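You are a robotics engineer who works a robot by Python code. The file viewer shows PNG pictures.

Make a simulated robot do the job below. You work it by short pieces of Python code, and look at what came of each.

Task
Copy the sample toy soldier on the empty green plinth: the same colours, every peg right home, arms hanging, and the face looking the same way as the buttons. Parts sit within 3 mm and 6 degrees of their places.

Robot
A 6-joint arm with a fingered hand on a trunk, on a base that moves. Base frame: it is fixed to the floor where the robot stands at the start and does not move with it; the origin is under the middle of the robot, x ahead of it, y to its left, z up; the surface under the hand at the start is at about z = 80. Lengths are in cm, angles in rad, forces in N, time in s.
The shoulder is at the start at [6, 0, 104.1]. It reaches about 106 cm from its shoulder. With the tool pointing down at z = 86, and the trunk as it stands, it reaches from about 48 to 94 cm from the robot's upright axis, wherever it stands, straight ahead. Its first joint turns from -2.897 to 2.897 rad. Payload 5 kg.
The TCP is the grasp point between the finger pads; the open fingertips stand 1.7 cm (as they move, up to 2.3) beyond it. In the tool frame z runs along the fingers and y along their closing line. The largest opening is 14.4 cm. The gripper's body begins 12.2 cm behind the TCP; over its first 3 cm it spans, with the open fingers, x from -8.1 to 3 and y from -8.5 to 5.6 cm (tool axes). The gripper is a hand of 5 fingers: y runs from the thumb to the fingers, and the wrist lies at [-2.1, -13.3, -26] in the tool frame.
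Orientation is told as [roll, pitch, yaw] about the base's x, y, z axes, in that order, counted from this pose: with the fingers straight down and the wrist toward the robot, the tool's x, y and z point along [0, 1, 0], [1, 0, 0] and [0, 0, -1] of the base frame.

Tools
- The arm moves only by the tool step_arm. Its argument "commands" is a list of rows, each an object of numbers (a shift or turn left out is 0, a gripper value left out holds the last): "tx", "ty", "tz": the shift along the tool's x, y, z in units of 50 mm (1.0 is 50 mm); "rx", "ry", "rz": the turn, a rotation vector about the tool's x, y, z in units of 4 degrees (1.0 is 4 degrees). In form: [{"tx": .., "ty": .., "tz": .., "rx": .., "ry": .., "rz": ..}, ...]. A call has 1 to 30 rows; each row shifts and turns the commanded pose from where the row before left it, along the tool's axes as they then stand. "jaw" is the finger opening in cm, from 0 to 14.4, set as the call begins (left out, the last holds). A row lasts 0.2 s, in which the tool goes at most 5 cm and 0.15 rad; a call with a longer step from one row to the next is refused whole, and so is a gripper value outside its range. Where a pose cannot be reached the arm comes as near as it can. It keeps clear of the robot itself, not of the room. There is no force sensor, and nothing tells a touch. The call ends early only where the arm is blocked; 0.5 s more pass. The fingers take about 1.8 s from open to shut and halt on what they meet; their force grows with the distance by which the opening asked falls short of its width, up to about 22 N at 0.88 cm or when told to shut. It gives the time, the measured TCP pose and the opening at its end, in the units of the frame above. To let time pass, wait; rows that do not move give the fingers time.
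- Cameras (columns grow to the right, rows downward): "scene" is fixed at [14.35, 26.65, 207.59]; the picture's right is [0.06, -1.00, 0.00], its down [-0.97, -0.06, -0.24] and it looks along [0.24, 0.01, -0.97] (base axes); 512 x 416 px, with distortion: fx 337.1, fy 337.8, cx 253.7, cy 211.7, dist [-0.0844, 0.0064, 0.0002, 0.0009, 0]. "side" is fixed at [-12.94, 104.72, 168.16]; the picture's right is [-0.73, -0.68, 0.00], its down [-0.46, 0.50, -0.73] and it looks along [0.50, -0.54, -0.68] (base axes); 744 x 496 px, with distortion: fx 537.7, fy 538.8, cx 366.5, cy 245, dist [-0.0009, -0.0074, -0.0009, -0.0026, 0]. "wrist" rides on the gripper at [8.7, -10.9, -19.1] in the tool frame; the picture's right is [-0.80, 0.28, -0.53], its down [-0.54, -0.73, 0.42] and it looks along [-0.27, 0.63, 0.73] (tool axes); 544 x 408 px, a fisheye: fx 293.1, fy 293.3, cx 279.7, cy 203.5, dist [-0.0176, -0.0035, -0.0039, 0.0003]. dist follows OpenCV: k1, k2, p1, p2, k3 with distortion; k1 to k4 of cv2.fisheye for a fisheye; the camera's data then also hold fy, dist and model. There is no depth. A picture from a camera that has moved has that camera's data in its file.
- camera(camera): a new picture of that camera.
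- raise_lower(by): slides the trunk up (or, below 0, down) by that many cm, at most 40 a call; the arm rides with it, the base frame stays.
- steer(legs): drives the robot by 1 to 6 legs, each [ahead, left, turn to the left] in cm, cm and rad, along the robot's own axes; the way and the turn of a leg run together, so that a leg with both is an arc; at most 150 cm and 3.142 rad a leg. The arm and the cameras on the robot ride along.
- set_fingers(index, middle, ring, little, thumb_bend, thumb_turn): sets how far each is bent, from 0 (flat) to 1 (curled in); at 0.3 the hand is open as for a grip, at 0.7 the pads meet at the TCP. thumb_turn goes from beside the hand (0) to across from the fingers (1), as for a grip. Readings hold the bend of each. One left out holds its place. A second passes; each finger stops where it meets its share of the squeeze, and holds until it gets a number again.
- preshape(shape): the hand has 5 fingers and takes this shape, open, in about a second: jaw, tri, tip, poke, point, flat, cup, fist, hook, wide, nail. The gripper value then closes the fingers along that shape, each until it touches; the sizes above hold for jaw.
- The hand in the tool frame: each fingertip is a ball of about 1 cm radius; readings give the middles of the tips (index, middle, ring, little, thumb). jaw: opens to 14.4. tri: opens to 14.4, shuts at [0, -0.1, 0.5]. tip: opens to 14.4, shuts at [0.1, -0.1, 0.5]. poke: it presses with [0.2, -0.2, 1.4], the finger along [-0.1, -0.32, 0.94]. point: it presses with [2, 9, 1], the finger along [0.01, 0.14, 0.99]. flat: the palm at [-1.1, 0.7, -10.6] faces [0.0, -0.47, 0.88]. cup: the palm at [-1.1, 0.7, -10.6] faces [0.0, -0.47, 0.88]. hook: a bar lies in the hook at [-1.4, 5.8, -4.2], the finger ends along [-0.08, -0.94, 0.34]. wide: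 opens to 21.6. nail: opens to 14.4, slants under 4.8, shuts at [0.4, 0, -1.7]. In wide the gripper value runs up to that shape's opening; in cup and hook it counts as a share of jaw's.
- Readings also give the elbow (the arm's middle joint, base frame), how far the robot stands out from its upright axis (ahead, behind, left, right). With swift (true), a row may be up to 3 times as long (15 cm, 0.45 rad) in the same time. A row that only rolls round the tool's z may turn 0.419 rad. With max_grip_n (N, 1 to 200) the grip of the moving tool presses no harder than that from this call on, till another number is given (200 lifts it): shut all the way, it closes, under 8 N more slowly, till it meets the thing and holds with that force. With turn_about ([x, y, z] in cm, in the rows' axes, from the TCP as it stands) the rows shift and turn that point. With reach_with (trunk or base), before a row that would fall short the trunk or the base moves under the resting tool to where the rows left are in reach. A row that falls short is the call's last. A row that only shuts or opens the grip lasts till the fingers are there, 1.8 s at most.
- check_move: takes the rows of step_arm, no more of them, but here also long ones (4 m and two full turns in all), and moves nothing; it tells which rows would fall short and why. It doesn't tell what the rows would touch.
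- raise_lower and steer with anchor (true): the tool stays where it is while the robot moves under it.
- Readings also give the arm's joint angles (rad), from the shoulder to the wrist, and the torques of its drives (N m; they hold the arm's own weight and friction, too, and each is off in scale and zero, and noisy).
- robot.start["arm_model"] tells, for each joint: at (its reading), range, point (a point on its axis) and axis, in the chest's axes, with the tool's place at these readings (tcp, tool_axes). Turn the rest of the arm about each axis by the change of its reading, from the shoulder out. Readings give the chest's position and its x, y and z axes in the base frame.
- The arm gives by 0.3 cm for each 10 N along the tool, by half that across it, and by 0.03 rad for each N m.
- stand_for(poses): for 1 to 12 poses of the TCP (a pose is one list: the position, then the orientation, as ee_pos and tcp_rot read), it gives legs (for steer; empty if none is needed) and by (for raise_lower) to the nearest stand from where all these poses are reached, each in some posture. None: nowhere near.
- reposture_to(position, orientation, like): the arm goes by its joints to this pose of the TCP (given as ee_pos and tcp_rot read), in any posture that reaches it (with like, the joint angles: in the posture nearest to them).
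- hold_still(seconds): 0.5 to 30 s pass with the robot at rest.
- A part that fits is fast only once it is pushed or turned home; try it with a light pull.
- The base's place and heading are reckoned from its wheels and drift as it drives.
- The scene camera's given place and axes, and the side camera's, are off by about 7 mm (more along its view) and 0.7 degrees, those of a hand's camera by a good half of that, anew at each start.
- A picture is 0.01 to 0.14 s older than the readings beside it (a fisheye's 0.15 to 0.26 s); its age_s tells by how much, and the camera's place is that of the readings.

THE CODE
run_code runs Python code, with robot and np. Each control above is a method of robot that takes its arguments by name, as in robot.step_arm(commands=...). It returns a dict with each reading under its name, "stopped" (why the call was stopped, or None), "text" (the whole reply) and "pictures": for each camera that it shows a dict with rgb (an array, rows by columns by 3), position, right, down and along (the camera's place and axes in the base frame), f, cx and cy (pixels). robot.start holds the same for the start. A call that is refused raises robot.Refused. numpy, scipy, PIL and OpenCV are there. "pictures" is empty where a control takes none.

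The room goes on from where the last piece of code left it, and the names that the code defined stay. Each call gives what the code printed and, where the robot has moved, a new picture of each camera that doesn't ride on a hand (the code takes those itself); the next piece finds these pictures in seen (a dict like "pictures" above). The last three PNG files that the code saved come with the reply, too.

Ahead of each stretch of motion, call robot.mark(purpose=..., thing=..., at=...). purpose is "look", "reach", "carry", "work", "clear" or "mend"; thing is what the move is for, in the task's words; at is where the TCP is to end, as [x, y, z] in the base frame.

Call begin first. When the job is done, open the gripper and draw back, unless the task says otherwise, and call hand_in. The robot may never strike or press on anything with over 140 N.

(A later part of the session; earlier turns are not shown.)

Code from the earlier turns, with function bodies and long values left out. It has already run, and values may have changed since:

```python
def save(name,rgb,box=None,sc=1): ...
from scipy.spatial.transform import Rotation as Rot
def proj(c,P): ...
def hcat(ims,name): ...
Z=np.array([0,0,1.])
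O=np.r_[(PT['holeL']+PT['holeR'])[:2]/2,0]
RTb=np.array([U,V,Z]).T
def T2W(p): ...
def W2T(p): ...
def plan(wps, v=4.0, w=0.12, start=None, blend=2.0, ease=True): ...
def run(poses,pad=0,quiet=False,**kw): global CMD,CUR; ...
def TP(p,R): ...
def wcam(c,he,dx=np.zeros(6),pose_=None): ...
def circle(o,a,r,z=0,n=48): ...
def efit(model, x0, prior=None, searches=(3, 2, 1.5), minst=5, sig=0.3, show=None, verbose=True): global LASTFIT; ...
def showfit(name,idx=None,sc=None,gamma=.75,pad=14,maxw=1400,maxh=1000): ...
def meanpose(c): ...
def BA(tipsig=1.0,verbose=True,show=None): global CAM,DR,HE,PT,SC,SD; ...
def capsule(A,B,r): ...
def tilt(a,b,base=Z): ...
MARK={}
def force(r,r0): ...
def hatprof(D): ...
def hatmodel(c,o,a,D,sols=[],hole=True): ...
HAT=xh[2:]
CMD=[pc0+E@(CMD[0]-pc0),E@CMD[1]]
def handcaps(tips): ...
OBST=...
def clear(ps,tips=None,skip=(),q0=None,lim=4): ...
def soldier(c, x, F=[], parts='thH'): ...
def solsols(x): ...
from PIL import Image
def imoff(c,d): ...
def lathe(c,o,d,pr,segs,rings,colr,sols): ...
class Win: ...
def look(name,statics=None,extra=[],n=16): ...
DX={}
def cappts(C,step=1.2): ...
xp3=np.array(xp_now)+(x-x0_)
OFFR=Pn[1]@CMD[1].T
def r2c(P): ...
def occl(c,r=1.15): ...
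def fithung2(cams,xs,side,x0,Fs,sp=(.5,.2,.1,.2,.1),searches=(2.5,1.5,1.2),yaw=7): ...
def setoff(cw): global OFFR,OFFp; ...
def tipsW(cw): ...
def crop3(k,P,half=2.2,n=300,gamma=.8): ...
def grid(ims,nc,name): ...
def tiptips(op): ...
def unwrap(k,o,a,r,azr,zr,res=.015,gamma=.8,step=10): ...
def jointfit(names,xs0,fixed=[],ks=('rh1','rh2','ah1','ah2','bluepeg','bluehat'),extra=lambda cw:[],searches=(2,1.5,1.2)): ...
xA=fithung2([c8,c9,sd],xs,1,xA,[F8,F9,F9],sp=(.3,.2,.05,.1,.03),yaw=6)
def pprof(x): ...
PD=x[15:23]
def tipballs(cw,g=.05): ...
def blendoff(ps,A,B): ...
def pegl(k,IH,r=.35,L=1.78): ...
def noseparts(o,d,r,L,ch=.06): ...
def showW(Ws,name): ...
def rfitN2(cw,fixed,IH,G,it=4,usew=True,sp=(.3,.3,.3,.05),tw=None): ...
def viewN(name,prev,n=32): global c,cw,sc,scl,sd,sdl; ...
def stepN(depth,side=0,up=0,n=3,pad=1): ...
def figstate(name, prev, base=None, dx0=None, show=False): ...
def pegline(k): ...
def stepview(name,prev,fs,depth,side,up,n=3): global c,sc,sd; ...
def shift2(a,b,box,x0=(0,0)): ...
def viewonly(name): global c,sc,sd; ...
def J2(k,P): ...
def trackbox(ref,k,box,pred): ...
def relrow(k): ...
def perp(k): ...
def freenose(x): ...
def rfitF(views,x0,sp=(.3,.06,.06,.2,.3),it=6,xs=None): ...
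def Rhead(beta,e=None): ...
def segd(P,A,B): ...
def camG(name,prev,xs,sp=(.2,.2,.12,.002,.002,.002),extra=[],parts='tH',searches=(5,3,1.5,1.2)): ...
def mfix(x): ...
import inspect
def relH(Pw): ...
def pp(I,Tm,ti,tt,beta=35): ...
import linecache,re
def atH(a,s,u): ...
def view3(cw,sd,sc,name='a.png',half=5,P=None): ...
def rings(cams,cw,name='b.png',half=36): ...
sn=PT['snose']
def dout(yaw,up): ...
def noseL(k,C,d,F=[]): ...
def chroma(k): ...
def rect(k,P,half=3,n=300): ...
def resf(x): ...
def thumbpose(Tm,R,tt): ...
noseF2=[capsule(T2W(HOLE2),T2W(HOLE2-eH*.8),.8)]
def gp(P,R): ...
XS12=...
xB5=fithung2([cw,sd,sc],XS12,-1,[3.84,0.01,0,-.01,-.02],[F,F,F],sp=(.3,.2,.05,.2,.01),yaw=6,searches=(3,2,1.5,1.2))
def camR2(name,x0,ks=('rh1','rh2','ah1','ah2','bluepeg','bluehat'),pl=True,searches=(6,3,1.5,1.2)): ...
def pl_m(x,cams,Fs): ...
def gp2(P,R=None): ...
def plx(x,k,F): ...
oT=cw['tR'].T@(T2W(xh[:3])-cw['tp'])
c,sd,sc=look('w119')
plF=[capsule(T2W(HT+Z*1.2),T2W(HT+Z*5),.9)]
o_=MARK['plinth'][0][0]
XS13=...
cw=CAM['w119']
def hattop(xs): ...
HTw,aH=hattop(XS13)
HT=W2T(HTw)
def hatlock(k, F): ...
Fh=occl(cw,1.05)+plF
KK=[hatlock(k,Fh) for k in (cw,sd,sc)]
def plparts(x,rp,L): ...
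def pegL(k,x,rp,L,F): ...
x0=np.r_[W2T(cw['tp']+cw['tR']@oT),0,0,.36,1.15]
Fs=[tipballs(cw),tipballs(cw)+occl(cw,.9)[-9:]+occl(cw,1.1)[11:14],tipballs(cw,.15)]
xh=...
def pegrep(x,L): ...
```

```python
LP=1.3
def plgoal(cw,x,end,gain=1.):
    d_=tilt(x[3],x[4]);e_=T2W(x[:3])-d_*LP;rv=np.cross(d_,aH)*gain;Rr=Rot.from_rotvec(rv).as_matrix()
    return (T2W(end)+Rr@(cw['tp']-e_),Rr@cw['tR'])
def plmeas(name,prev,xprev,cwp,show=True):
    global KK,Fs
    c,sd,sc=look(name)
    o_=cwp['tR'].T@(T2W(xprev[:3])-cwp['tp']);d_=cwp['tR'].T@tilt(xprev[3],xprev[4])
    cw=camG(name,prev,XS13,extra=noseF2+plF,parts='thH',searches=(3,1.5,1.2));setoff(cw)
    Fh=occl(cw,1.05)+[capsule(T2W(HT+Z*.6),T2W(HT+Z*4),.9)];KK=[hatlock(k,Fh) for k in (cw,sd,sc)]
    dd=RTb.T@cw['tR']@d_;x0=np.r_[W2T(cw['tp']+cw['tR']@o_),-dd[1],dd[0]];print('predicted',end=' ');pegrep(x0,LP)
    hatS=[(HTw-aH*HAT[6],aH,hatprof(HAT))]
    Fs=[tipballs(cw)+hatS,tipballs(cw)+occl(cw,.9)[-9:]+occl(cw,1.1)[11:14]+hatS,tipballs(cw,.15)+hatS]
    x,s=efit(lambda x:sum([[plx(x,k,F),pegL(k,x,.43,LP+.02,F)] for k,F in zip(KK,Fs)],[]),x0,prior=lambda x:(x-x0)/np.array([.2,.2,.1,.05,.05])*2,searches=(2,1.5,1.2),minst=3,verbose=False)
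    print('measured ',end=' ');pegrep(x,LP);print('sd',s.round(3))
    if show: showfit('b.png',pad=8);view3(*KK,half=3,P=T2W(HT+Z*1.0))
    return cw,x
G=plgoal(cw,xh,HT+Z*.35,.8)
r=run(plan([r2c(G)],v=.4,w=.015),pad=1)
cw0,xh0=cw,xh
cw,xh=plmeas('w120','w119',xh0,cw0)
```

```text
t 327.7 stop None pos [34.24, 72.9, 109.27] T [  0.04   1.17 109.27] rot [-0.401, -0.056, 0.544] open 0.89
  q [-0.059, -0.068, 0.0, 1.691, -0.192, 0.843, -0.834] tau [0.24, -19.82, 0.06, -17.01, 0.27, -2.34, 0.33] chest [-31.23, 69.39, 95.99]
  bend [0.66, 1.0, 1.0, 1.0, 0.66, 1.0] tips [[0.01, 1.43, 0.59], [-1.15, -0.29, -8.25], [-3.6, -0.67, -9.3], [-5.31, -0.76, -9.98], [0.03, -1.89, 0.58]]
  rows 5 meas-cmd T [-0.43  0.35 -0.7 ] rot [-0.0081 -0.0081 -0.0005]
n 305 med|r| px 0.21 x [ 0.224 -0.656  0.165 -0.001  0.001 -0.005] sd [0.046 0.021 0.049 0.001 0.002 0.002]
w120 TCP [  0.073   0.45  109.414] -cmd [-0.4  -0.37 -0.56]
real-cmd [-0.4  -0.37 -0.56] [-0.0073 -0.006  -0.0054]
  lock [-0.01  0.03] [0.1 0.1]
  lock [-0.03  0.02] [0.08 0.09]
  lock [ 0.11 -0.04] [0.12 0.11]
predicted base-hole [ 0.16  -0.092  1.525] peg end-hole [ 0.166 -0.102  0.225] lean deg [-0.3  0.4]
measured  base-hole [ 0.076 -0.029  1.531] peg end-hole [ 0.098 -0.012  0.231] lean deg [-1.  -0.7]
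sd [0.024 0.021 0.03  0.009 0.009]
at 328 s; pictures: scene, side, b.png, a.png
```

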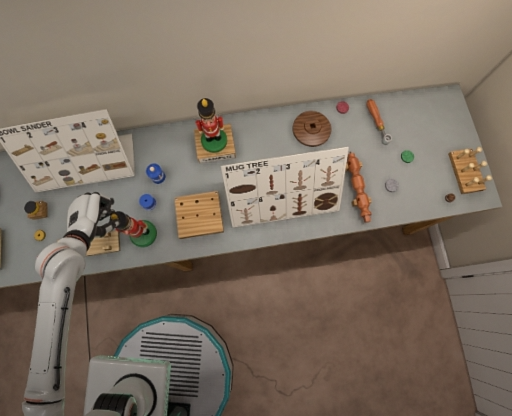

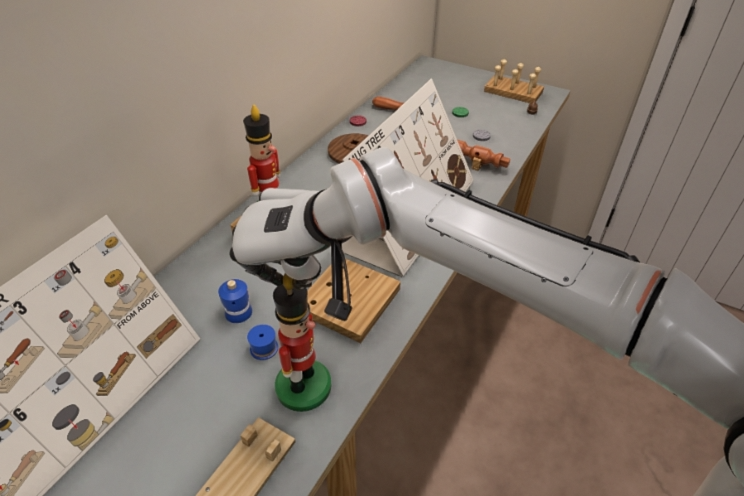

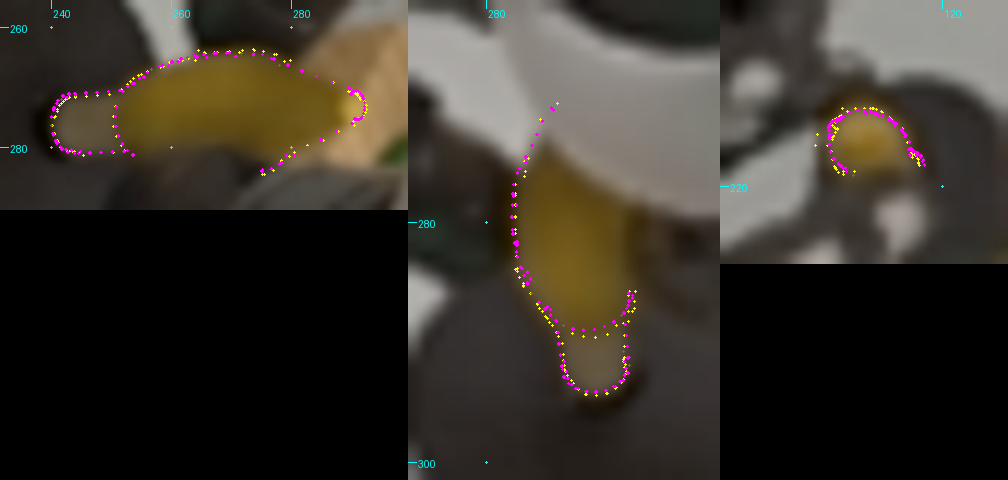

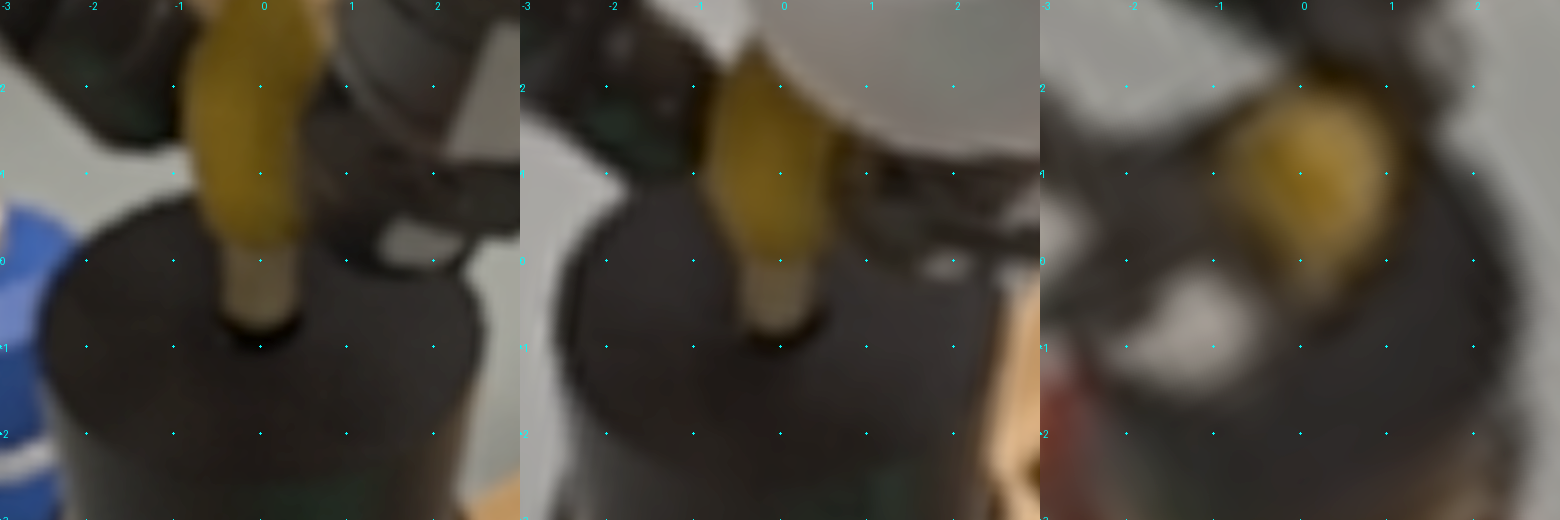

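```python
pc_,Rc_=CMD[0].copy(),CMD[1].copy()
d_=RTb@np.array([-.11,.02,0])
r0p=CUR
r=run([(pc_+d_-Z*h,Rc_) for h in (.1,.3,.52,.75)],pad=1)
force(r,r0p)
cw0,xh0=cw,xh
cw,xh=plmeas('w121','w120',xh0,cw0)
```

```text
t 328.8 stop None pos [33.98, 72.92, 108.67] T [ -0.21   1.25 108.67] rot [-0.396, -0.05, 0.544] open 0.89
  q [-0.061, -0.068, 0.0, 1.703, -0.194, 0.838, -0.831] tau [0.2, -19.17, -0.01, -16.77, 0.19, -2.27, 0.32] chest [-31.23, 69.39, 95.99]
  bend [0.66, 1.0, 1.0, 1.0, 0.66, 1.0] tips [[0.01, 1.43, 0.59], [-1.15, -0.29, -8.25], [-3.6, -0.67, -9.3], [-5.31, -0.76, -9.98], [0.03, -1.89, 0.58]]
  rows 5 meas-cmd T [-0.57  0.41 -0.55] rot [-0.0053 -0.0009 -0.0002]
  dtau [-0.04  0.65  0.24 -0.08  0.07 -0.01] push T [ 0.1 -0.3 -0.7]
n 312 med|r| px 0.21 x [ 0.394 -0.593  0.175 -0.002  0.006 -0.005] sd [0.048 0.023 0.055 0.002 0.002 0.002]
w121 TCP [  0.031   0.531 108.847] -cmd [-0.33 -0.31 -0.38]
real-cmd [-0.33 -0.31 -0.38] [-0.0055  0.0068 -0.0048]
  lock [0.01 0.06] [0.1 0.1]
  lock [0.6  0.46] [0.09 0.09]
  lock [-0.09  0.17] [0.11 0.15]
predicted base-hole [0.009 0.055 0.966] peg end-hole [ 0.014  0.075 -0.334] lean deg [-0.2 -0.9]
measured  base-hole [0.026 0.049 0.915] peg end-hole [ 0.053  0.057 -0.385] lean deg [-1.2 -0.4]
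sd [0.035 0.026 0.032 0.011 0.015]
at 329 s; pictures: scene, side, b.png, a.png
```

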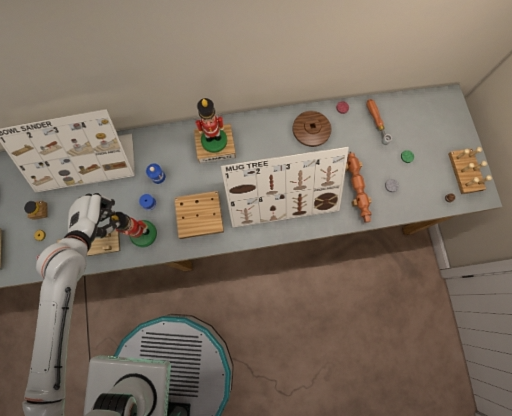

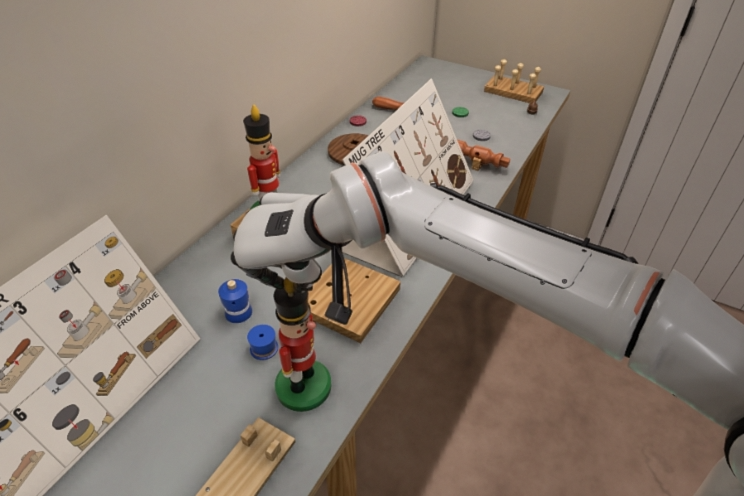

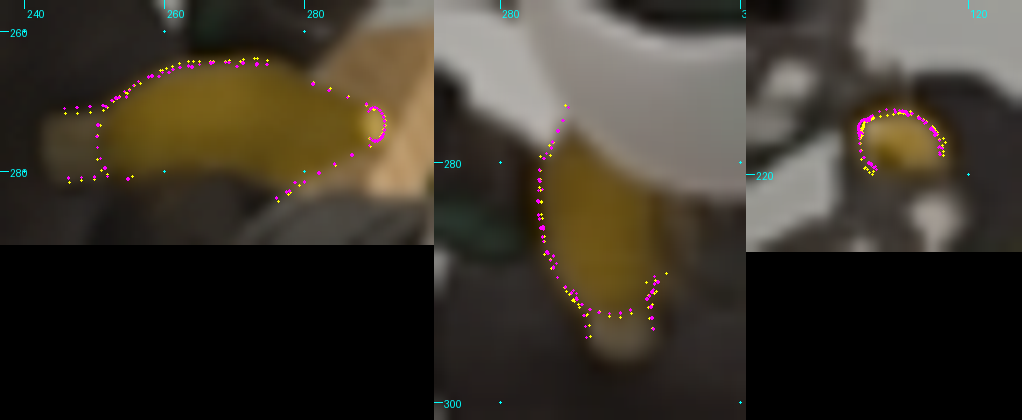

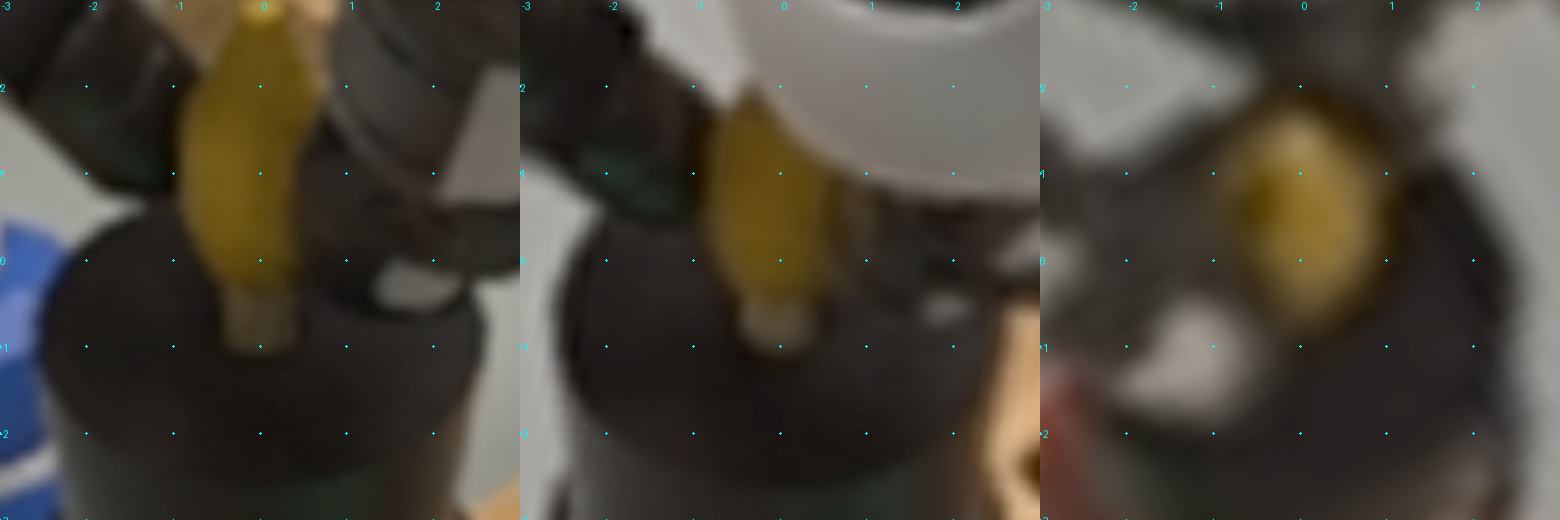

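```python
pc_,Rc_=CMD[0].copy(),CMD[1].copy()
d_=RTb@np.array([.06,0,0])
r=run([(pc_+d_-Z*h,Rc_) for h in (.2,.42,.65,.85,1.0)],pad=1)
force(r,r0p)
cw0,xh0=cw,xh
cw,xh=plmeas('w122','w121',xh0,cw0)
```

```text
t 330.1 stop None pos [33.97, 72.97, 107.74] T [ -0.21   1.3  107.74] rot [-0.396, -0.05, 0.544] open 0.89
  q [-0.063, -0.068, 0.0, 1.724, -0.187, 0.81, -0.822] tau [0.35, -18.4, 0.13, -15.76, 0.29, -1.79, 0.31] chest [-31.24, 69.39, 96.0]
  bend [0.66, 1.0, 1.0, 1.0, 0.66, 1.0] tips [[0.01, 1.43, 0.59], [-1.15, -0.29, -8.25], [-3.6, -0.67, -9.3], [-5.31, -0.76, -9.98], [0.01, -1.93, 0.44]]
  rows 6 meas-cmd T [-0.63  0.46 -0.48] rot [-0.0053 -0.0009 -0.0002]
  dtau [ 0.11  1.42  1.25  0.02  0.55 -0.02] push T [-1.1  0.1 -2.1]
n 298 med|r| px 0.19 x [ 0.432 -0.664 -0.007 -0.002  0.005 -0.005] sd [0.048 0.022 0.058 0.001 0.002 0.002]
w122 TCP [  0.057   0.545 107.787] -cmd [-0.36 -0.3  -0.44]
real-cmd [-0.36 -0.3  -0.44] [-0.0061  0.0047 -0.0043]
  lock [-0.    0.02] [0.1 0.1]
  lock [0.19 0.29] [0.09 0.09]
  lock [-0.05  0.23] [0.1  0.13]
predicted base-hole [ 0.056  0.061 -0.145] peg end-hole [ 0.086  0.068 -1.445] lean deg [-1.3 -0.3]
measured  base-hole [ 0.106  0.05  -0.037] peg end-hole [ 0.174  0.035 -1.335] lean deg [-3.   0.6]
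sd [0.032 0.023 0.028 0.009 0.013]
at 330 s; pictures: scene, side, b.png, a.png
```

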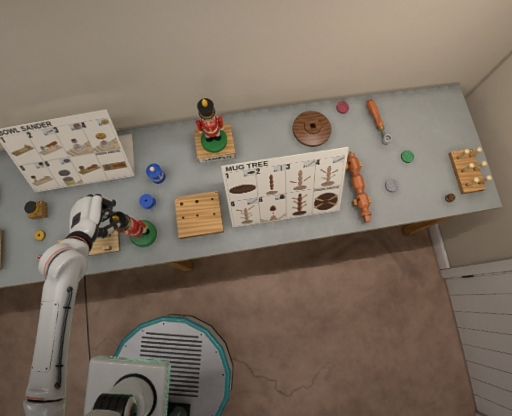

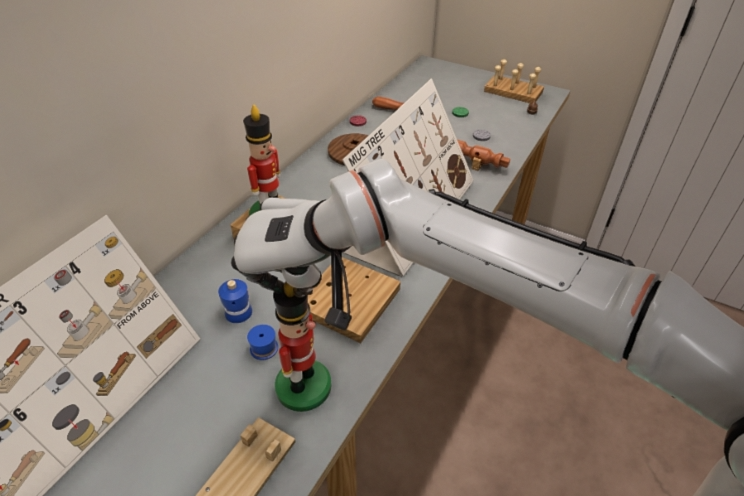

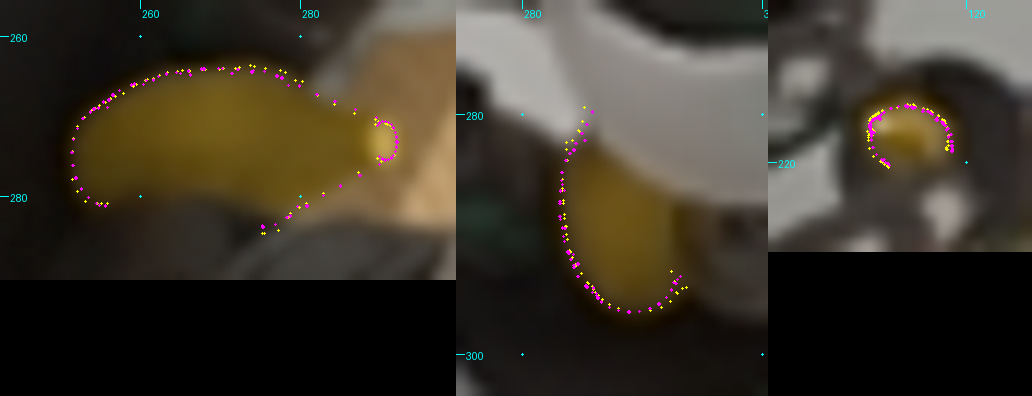

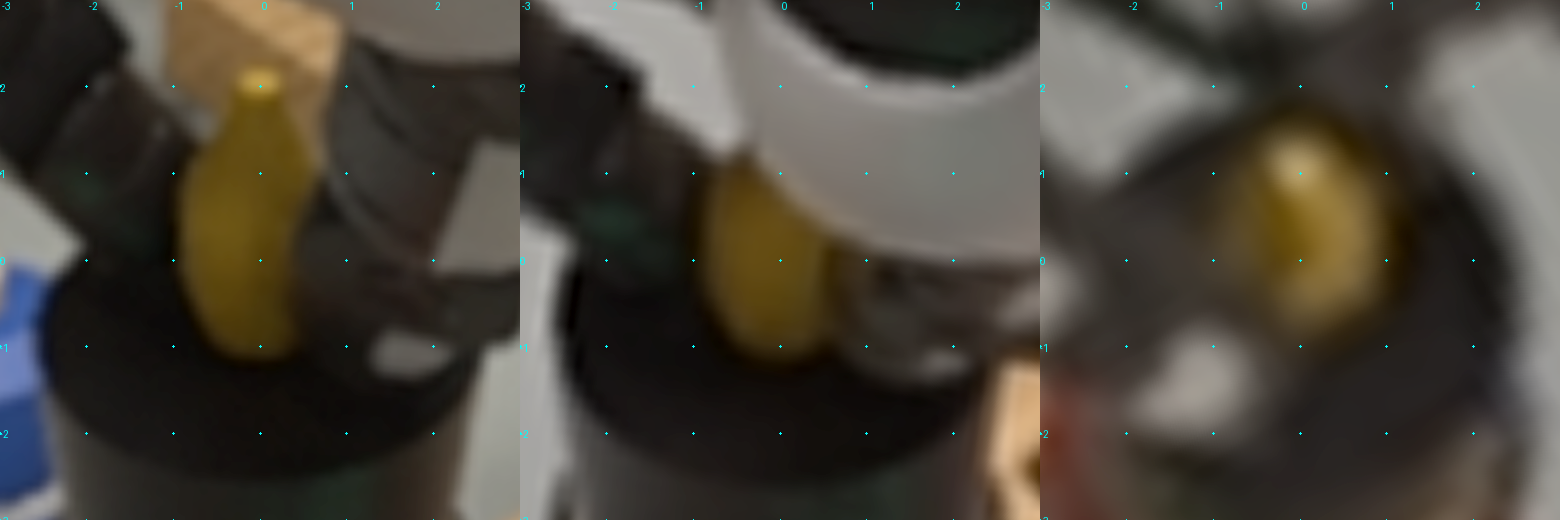

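```python
robot.mark(purpose='work',thing='plume',at=(cw['tp']-Z*.1).round(1).tolist())
pc_,Rc_=CMD[0].copy(),CMD[1].copy()
r=run([(pc_-Z*h,Rc_) for h in (.12,.24)],pad=1)
force(r,r0p)
cw0,xh0=cw,xh
cw,xh=plmeas('w123','w122',xh0,cw0)
print([(W2T(t_)-HT).round(2) for t_ in tipsW(cw)])
```

```text
t 330.8 stop None pos [33.94, 72.93, 107.69] T [ -0.25   1.27 107.69] rot [-0.397, -0.051, 0.545] open 0.89
  q [-0.061, -0.068, 0.0, 1.728, -0.183, 0.806, -0.824] tau [0.62, -16.73, 0.11, -14.33, 0.28, -1.49, 0.35] chest [-31.25, 69.39, 96.0]
  bend [0.66, 1.0, 1.0, 1.0, 0.66, 1.0] tips [[0.01, 1.43, 0.59], [-1.15, -0.29, -8.25], [-3.6, -0.67, -9.3], [-5.31, -0.76, -9.98], [0.01, -1.93, 0.44]]
  rows 3 meas-cmd T [-0.67  0.43 -0.29] rot [-0.0059 -0.0021  0.0008]
  dtau [0.38 3.09 2.68 0.01 0.85 0.02] push T [-0.8 -0.  -4.8]
n 300 med|r| px 0.20 x [ 0.339 -0.635  0.021 -0.002  0.006 -0.005] sd [0.043 0.02  0.051 0.001 0.002 0.002]
w123 TCP [  0.031   0.55  107.748] -cmd [-0.39 -0.29 -0.24]
real-cmd [-0.39 -0.29 -0.24] [-0.0067  0.0034 -0.0044]
  lock [-0.03  0.05] [0.1 0.1]
  lock [0.42 0.24] [0.09 0.09]
  lock [0.01 0.29] [0.11 0.14]
predicted base-hole [ 0.083  0.053 -0.076] peg end-hole [ 0.153  0.038 -1.374] lean deg [-3.1  0.7]
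measured  base-hole [ 0.135  0.035 -0.028] peg end-hole [ 0.225  0.013 -1.325] lean deg [-4.  1.]
sd [0.036 0.024 0.031 0.01  0.015]
[array([1.66, 0.55, 1.33]), array([-1.55, -0.46,  1.32])]
at 331 s; pictures: scene, side, b.png, a.png
```

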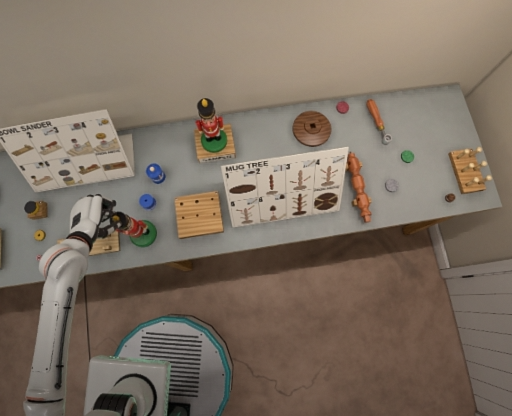

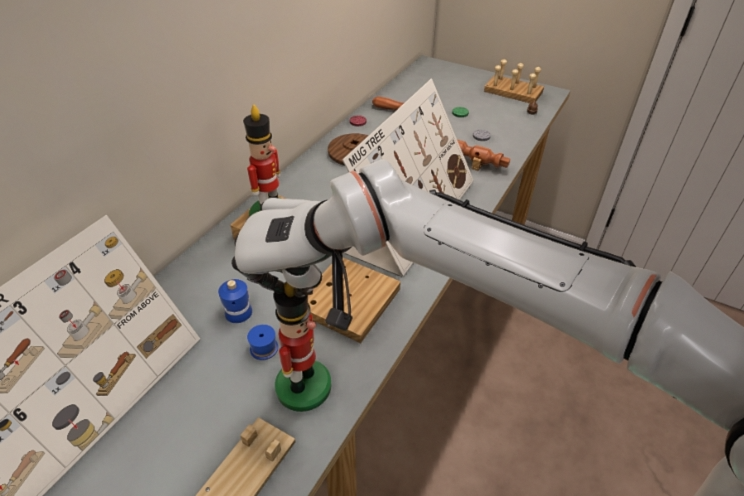

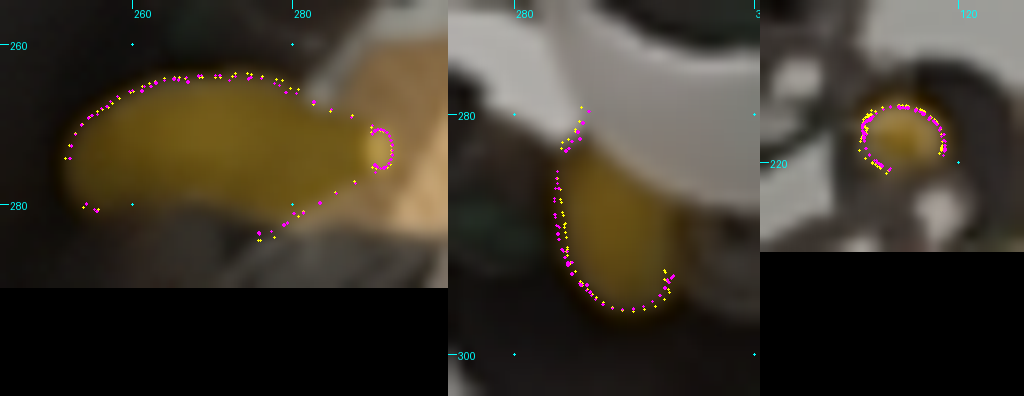

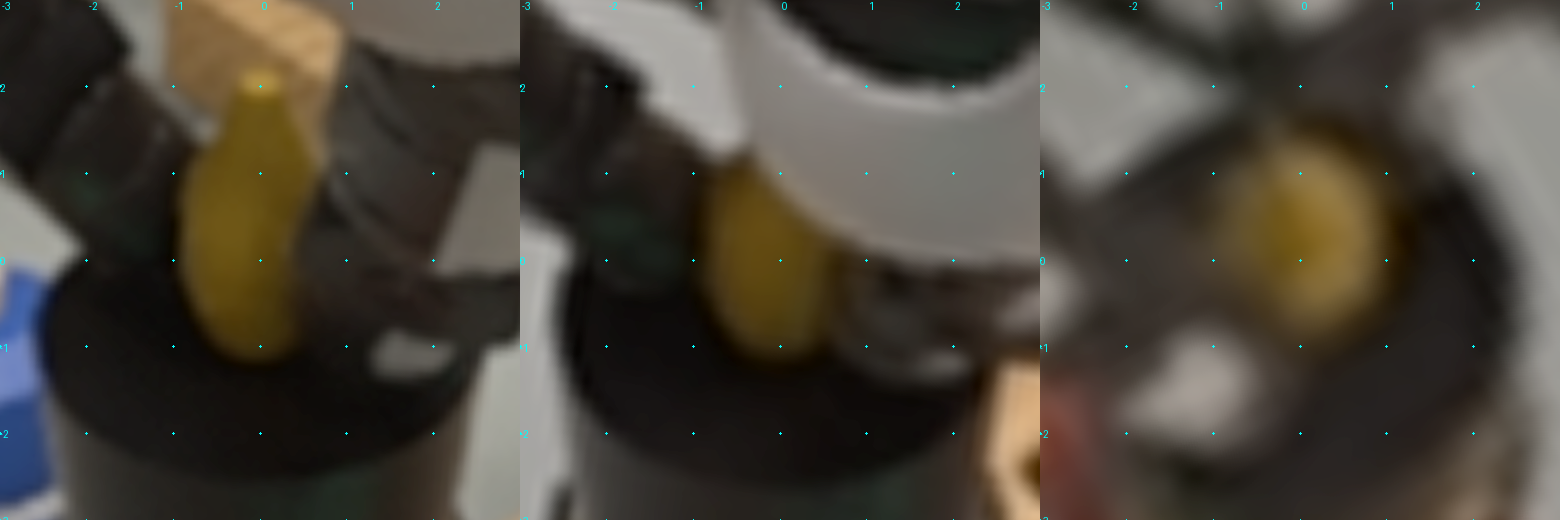

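```python
OBST['plume']=lambda P: segd(P,HT,HT+Z*3.0)-.85
Pn=(cw['tp']+Z*.05,cw['tR']);pT=W2T(Pn[0]);Rn=RTb.T@Pn[1]
wp=[TP(pT+Z*5.0,Rn),TP(np.array([-7,-2.5,115.5]),Rn),TP(np.array([-15,-7,114]),Rn)]
ps=plan(wp,v=2.6,w=.08,start=Pn,blend=1.8)
print(np.array([W2T(p) for p,_ in ps]).round(1))
Q=clear(ps,tiptips(6));print(Q[-1].round(2))
for P in ps[:5]:
    H_,r_=cappts(handcaps(tiptips(6)),.4);X_=((P[0]+H_@P[1].T)-O)@RTb;print((OBST['plume'](X_)-r_).min().round(2),end=' ')
k=wcam(c,HE,pose_=ps[-1]);print([proj(k,T2W([-.2,.3,z]))[0].round() for z in (82,90,100,109)])
```

```text
[[  0.    0.5 109. ]
 [ -0.    0.5 111.5]
 [ -1.1   0.1 113.2]
 [ -3.2  -0.8 114. ]
 [ -5.3  -1.8 114.9]
 [ -7.5  -2.8 115.3]
 [ -9.6  -4.  115. ]
 [-11.8  -5.2 114.6]
 [-13.9  -6.4 114.2]
 [-15.   -7.  114. ]]
end q [ 0.27 -0.37  1.85  0.01  1.1  -1.32] max step [0.06 0.05 0.06 0.05 0.07 0.08] min|q6| 0.81 err 0.0000 
  clear: {'soldier': (1.3, 'row0', 'thumb1'), 'plume': (1.9, 'row0', 'thumb1')}
[ 0.27 -0.37  0.    1.85  0.01  1.1  -1.32]
1.86 2.38 3.07 2.96 3.94 [array([149., 197.]), array([174., 186.]), array([215., 167.]), array([266., 147.])]
at 331 s; pictures: none, as the robot has not moved
```

```python
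robot.mark(purpose='clear',thing='plume',at=ps[-1][0].round(1).tolist())
pc_,Rc_=CMD[0].copy(),CMD[1].copy()
r=run([(pc_+Z*.28,Rc_)],pad=0,quiet=True)
A_=(Pn[0]-CMD[0],OFFR.copy())
r=run([tuple(CMD)]+blendoff(ps,A_,A_),pad=1,jaw=6,max_grip_n=200)
c,sd,sc=look('w124')
save('a.png',c['rgb'],sc=2)
Pm=T2W([-.2,.3,96]);Ps=T2W([W2T(sn)[0]+3.1,W2T(sn)[1],101.2])
meanpose(c);k=wcam(c,HE,DX['w119'])
hcat([crop3(k,Pm,half=15,n=750,gamma=.85).crop((200,0,550,750)),crop3(sd,Pm,half=15,n=750).crop((200,0,550,750)),crop3(sd,Ps,half=15,n=750).crop((200,0,550,750)),crop3(sc,Pm,half=15,n=750).crop((200,0,550,750))],'b.png')
```

```text
rows 1 meas-cmd T [-0.65  0.48 -0.48] rot [-0.0056  0.0001 -0.0002]
t 335.6 stop None pos [20.87, 62.26, 113.96] T [-15.33  -6.29 113.96] rot [-0.396, -0.054, 0.547] open 5.82
  q [0.271, -0.396, 0.0, 1.869, 0.021, 1.094, -1.319] tau [0.89, -11.03, 0.06, -16.77, 1.18, -1.76, 0.25] chest [-31.28, 69.37, 95.99]
  bend [0.53, 0.93, 0.95, 0.96, 0.54, 1.0] tips [[0.1, 4.02, 0.6], [-1.21, -0.44, -6.72], [-3.5, -1.1, -7.94], [-5.29, -1.19, -8.78], [-0.01, -4.13, 0.5]]
  rows 12 meas-cmd T [-0.72  0.41 -0.51] rot [-0.004  -0.0046  0.0028]
at 336 s; pictures: scene, side, a.png, b.png
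```

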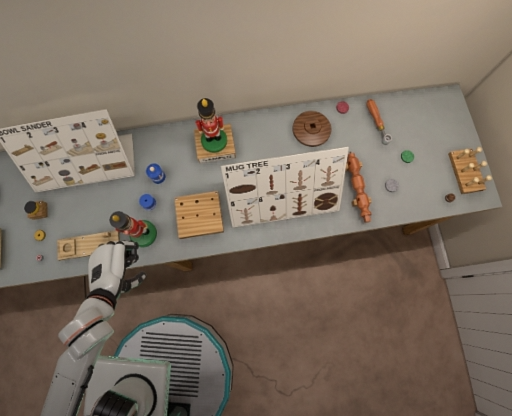

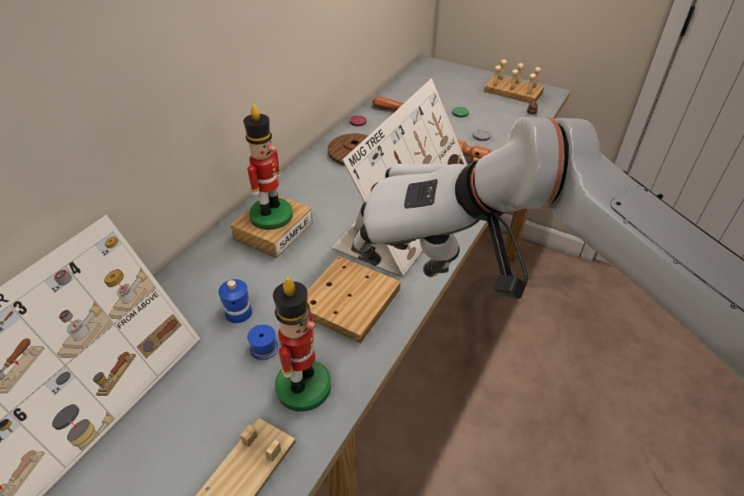

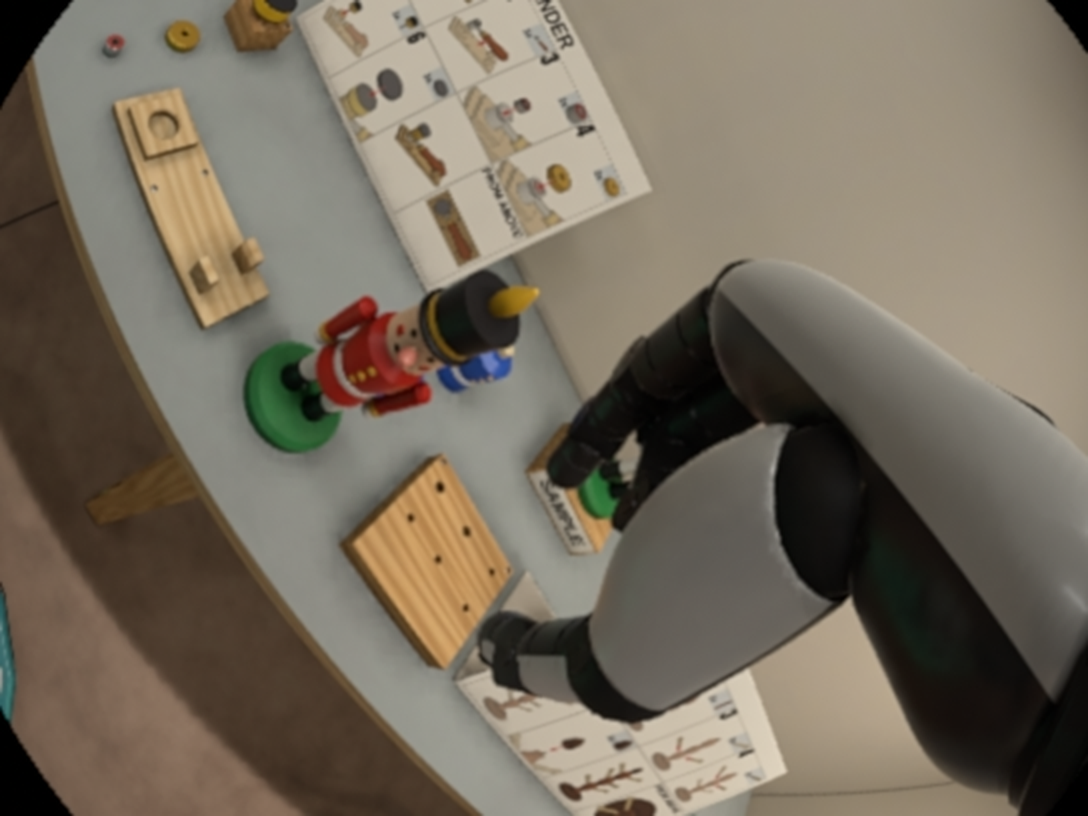

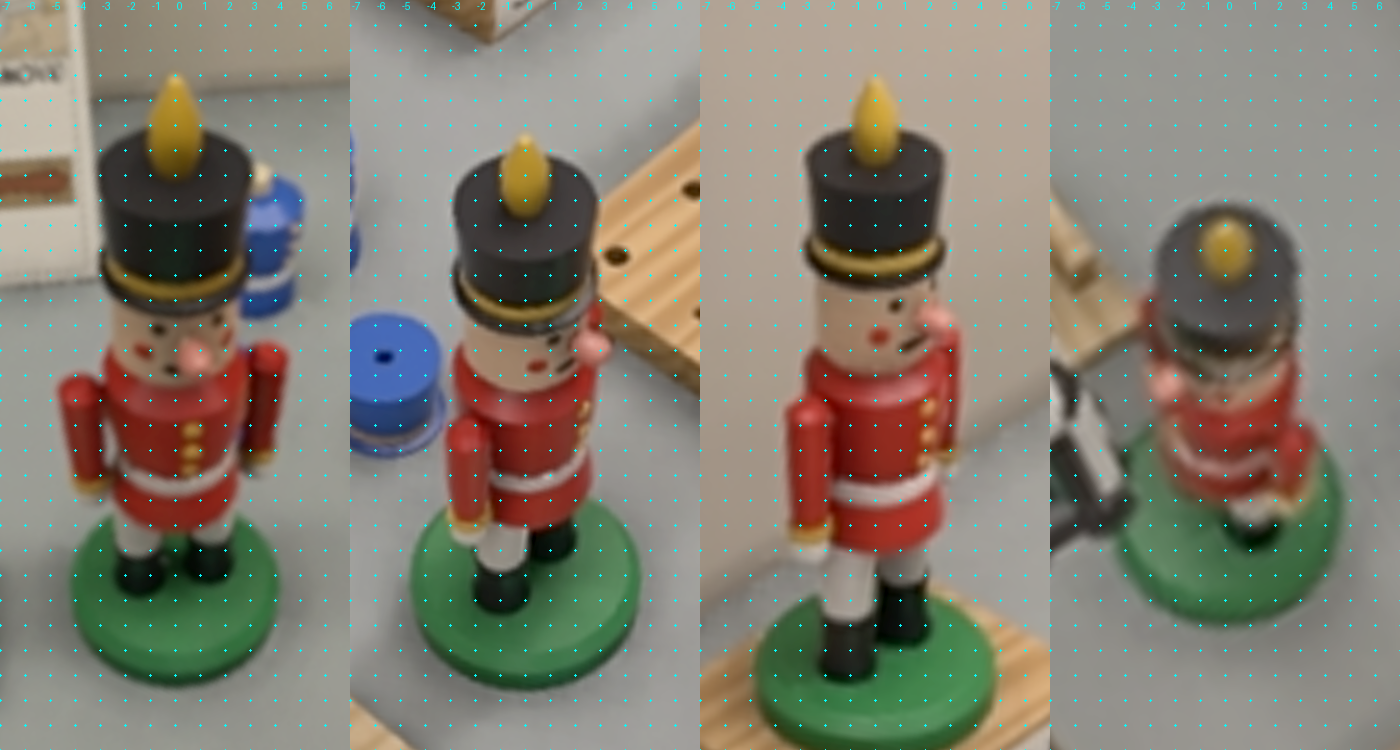

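```python
plF=[capsule(T2W(HT+Z*.6),T2W(HT+Z*3.2),.9)]
cw=camG('w124','w119',XS13,extra=noseF2+plF,parts='thH')
XS14=jointfit(['w124'],XS13,[(sd,occl(cw)+noseF2+plF),(sc,occl(cw)+noseF2+plF)],ks=('rh1','rh2','ah1','ah2'),extra=lambda c:noseF2+plF)
cw=CAM['w124'];F=occl(cw,1.)
HTw,aH=hattop(XS14);HT=W2T(HTw)
for sgn,xx in((1,xA),(-1,xB5)): fithung2([cw,sd,sc],XS14,sgn,xx,[F,F,F],sp=(.3,.2,.1,.2,.03),yaw=6)
x0=np.r_[HT,0,0];hatS=[(HTw-aH*HAT[6],aH,hatprof(HAT))]
xq,s=efit(lambda x:[plx(x,hk,hatS) for hk in [cw,sd,sc]],x0,prior=lambda x:(x-x0)/np.array([.2,.2,.2,.1,.1])*2,searches=(2,1.5,1.2),minst=3);pegrep(xq,1.3)
at_=tilt(*XS14[3:5]);ot_=T2W(XS14[:3]);oh_=ot_+at_*8.12+RTb@[XS14[5],XS14[6],0]
grid([unwrap(k,oh_,at_,2.42,(130,240),(0,4.3),res=.01) for k in(cw,sd)]+[unwrap(k,ot_,at_,2.88,(140,232),(3,7.3),res=.01) for k in(cw,sd)],2,'c.png')
s0=robot.start['pictures']
hcat([Image.fromarray(s0['scene']['rgb']).resize((768,624)),Image.fromarray(sc['rgb']).resize((768,624))],'a.png')
hcat([Image.fromarray(s0['side']['rgb']),Image.fromarray(sd['rgb'])],'b.png')
```

```text
n 356 med|r| px 0.19 x [ 0.064 -0.757  0.209  0.001  0.    -0.005] sd [0.087 0.038 0.05  0.002 0.002 0.002]
w124 TCP [-15.471  -7.1   114.149] -cmd [-0.86 -0.39 -0.32]
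w124 [ 0.003 -0.736  0.24  -0.    -0.002 -0.005] TCP [-15.53  -7.07 114.18]
fig [-0.184  0.318 89.469  0.004  0.     0.005 -0.073  0.007  0.011] sd [0.023 0.024 0.025 0.003 0.003 0.036 0.035 0.03  0.031]
side 1 axis dist 3.81 du 0.01 dz -0.13 swing(back+) 0.9 splay(out+) -2.3 sd [0.022 0.028 0.038 0.006 0.006]
side -1 axis dist 3.83 du 0.04 dz -0.07 swing(back+) -0.2 splay(out+) -1.4 sd [0.026 0.036 0.041 0.007 0.006]
n 299 med|r| px 0.26 x [ -0.097   0.265 105.897  -0.006  -0.032] sd [0.034 0.025 0.029 0.012 0.015]
base-hole [ 0.079 -0.001 -0.026] peg end-hole [ 0.121 -0.009 -1.325] lean deg [-1.8  0.4]
at 336 s; pictures: c.png, a.png, b.png
```

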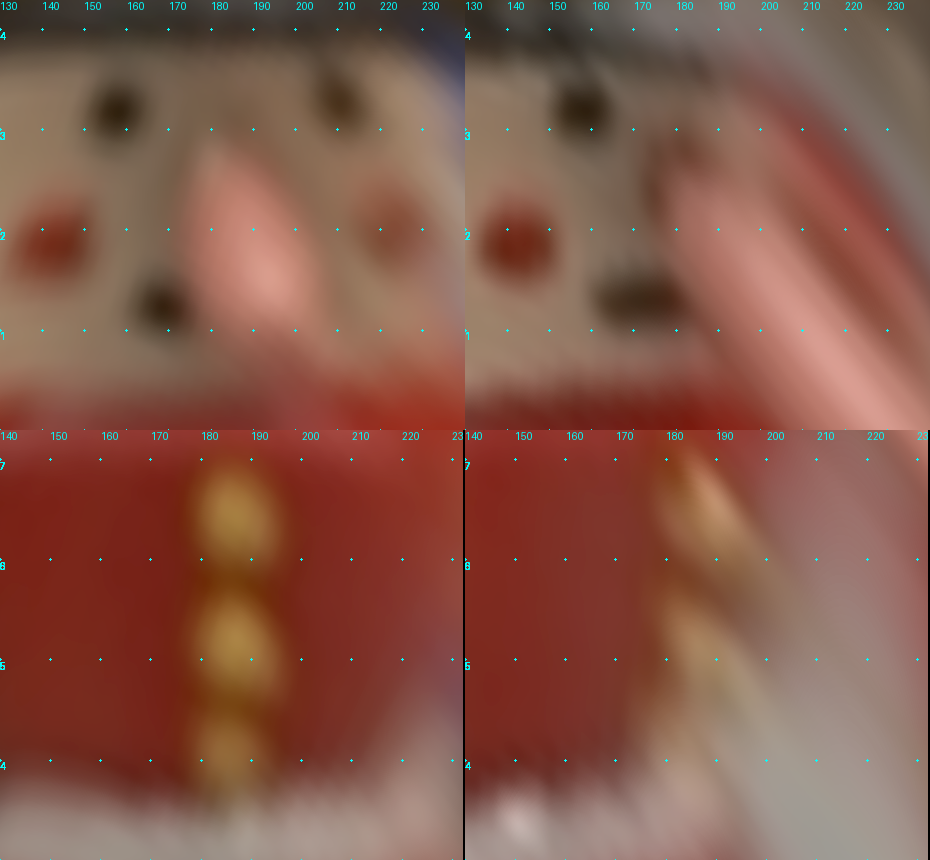

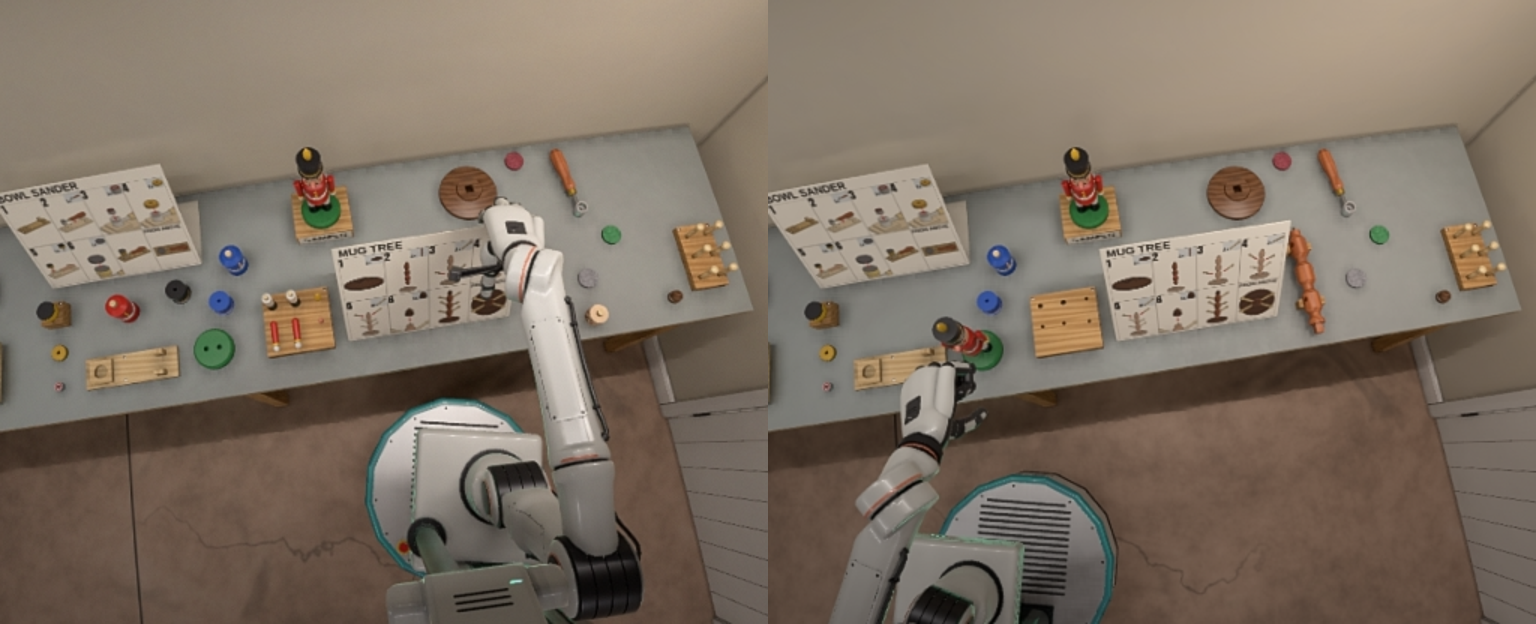

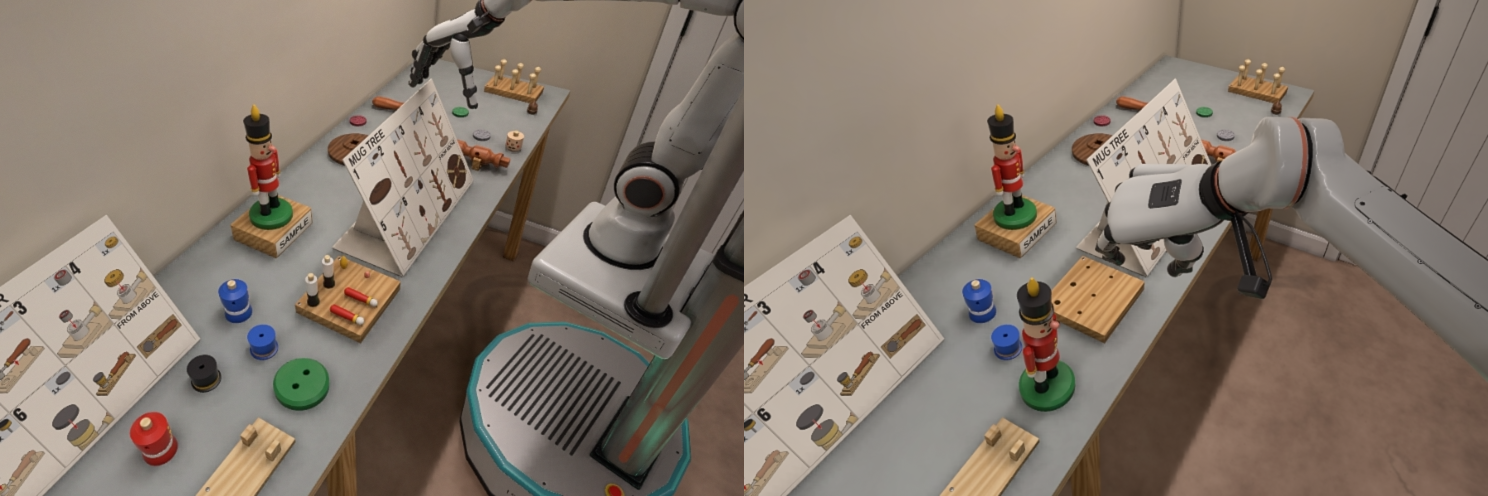

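```python
snT=W2T(sn);xs0=np.r_[snT[0]+3.16,snT[1],snT[2]-10.45,np.zeros(6)]
def sfit(k,F):
    def m(x):
        xs=xs0.copy();xs[:3]+=x[:3];S=solsols(xs)[:3]
        arms=[capsule(T2W(xs[:3]+Z*6.3+np.array([0,s*3.8,0])),T2W(xs[:3]+Z*.2+np.array([0,s*3.8,0])),1.0) for s in(1,-1)]
        L=soldier(k,xs,F+arms)
        L.append((k,*circle(T2W(xs[:3]-Z*x[3]),Z,4.62,n=72),F+S+[capsule(T2W(xs[:3]+[0,s*1.7,0]),T2W(xs[:3]+[0,s*1.7,-6.2]),1.35) for s in(1,-1)]))
        return L
    x,s=efit(m,[0,0,0,7.13],prior=lambda x:x[:3]/.1,searches=(4,2,1.5,1.2),minst=3,verbose=False);xs=xs0.copy();xs[:3]+=x[:3]
    print('body bottom above plinth top %.2f'%x[3],x[:3].round(2),'(mine %.2f)'%(XS14[2]-xp3[2]));return xs
for n in ('w1','w0','w85','w80'):
    k=CAM[n];F=occl(k,1.05) if 'tips' in k else [];print(n,end=' ');xs_=sfit(k,F)
    for sgn in (1,-1): fithung2([k],xs_,sgn,[3.8,0,0,0,0],[F],sp=(.5,.01,.1,.01,.02),yaw=0)
xs_=sfit(sd,[]);showfit('a.png')
```

```text
w1 body bottom above plinth top 7.17 [ 0.05 -0.03 -0.23] (mine 7.12)
side 1 axis dist 3.87 du 0.00 dz -0.03 swing(back+) 1.4 splay(out+) 0.2 sd [0.03  0.02  0.034 0.011 0.008]
side -1 axis dist 3.79 du 0.00 dz -0.01 swing(back+) 0.1 splay(out+) 0.4 sd [0.032 0.02  0.033 0.011 0.01 ]
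w0 body bottom above plinth top 7.03 [-0.05  0.03 -0.2 ] (mine 7.12)
side 1 axis dist 3.80 du 0.00 dz -0.00 swing(back+) -0.0 splay(out+) 0.3 sd [0.038 0.02  0.036 0.011 0.011]
side -1 axis dist 3.87 du 0.00 dz 0.00 swing(back+) 0.4 splay(out+) -0.7 sd [0.029 0.02  0.034 0.009 0.008]
w85 body bottom above plinth top 6.92 [-0.02  0.08  0.03] (mine 7.12)
side 1 axis dist 3.80 du 0.00 dz 0.00 swing(back+) 0.0 splay(out+) 0.0 sd [1.   0.02 0.2  0.02 0.04]
side -1 axis dist 3.80 du 0.00 dz 0.00 swing(back+) 0.0 splay(out+) 0.0 sd [1.   0.02 0.2  0.02 0.04]
w80 body bottom above plinth top 7.63 [ 1.6  -0.25  0.08] (mine 7.12)
side 1 axis dist 4.35 du 0.00 dz 0.08 swing(back+) 12.4 splay(out+) -9.4 sd [0.155 0.02  0.038 0.066 0.04 ]
side -1 axis dist 3.99 du -0.00 dz -0.25 swing(back+) -0.2 splay(out+) 0.3 sd [0.099 0.02  0.028 0.021 0.021]
body bottom above plinth top 7.14 [-0.06  0.01 -0.21] (mine 7.12)
at 336 s; pictures: a.png
```

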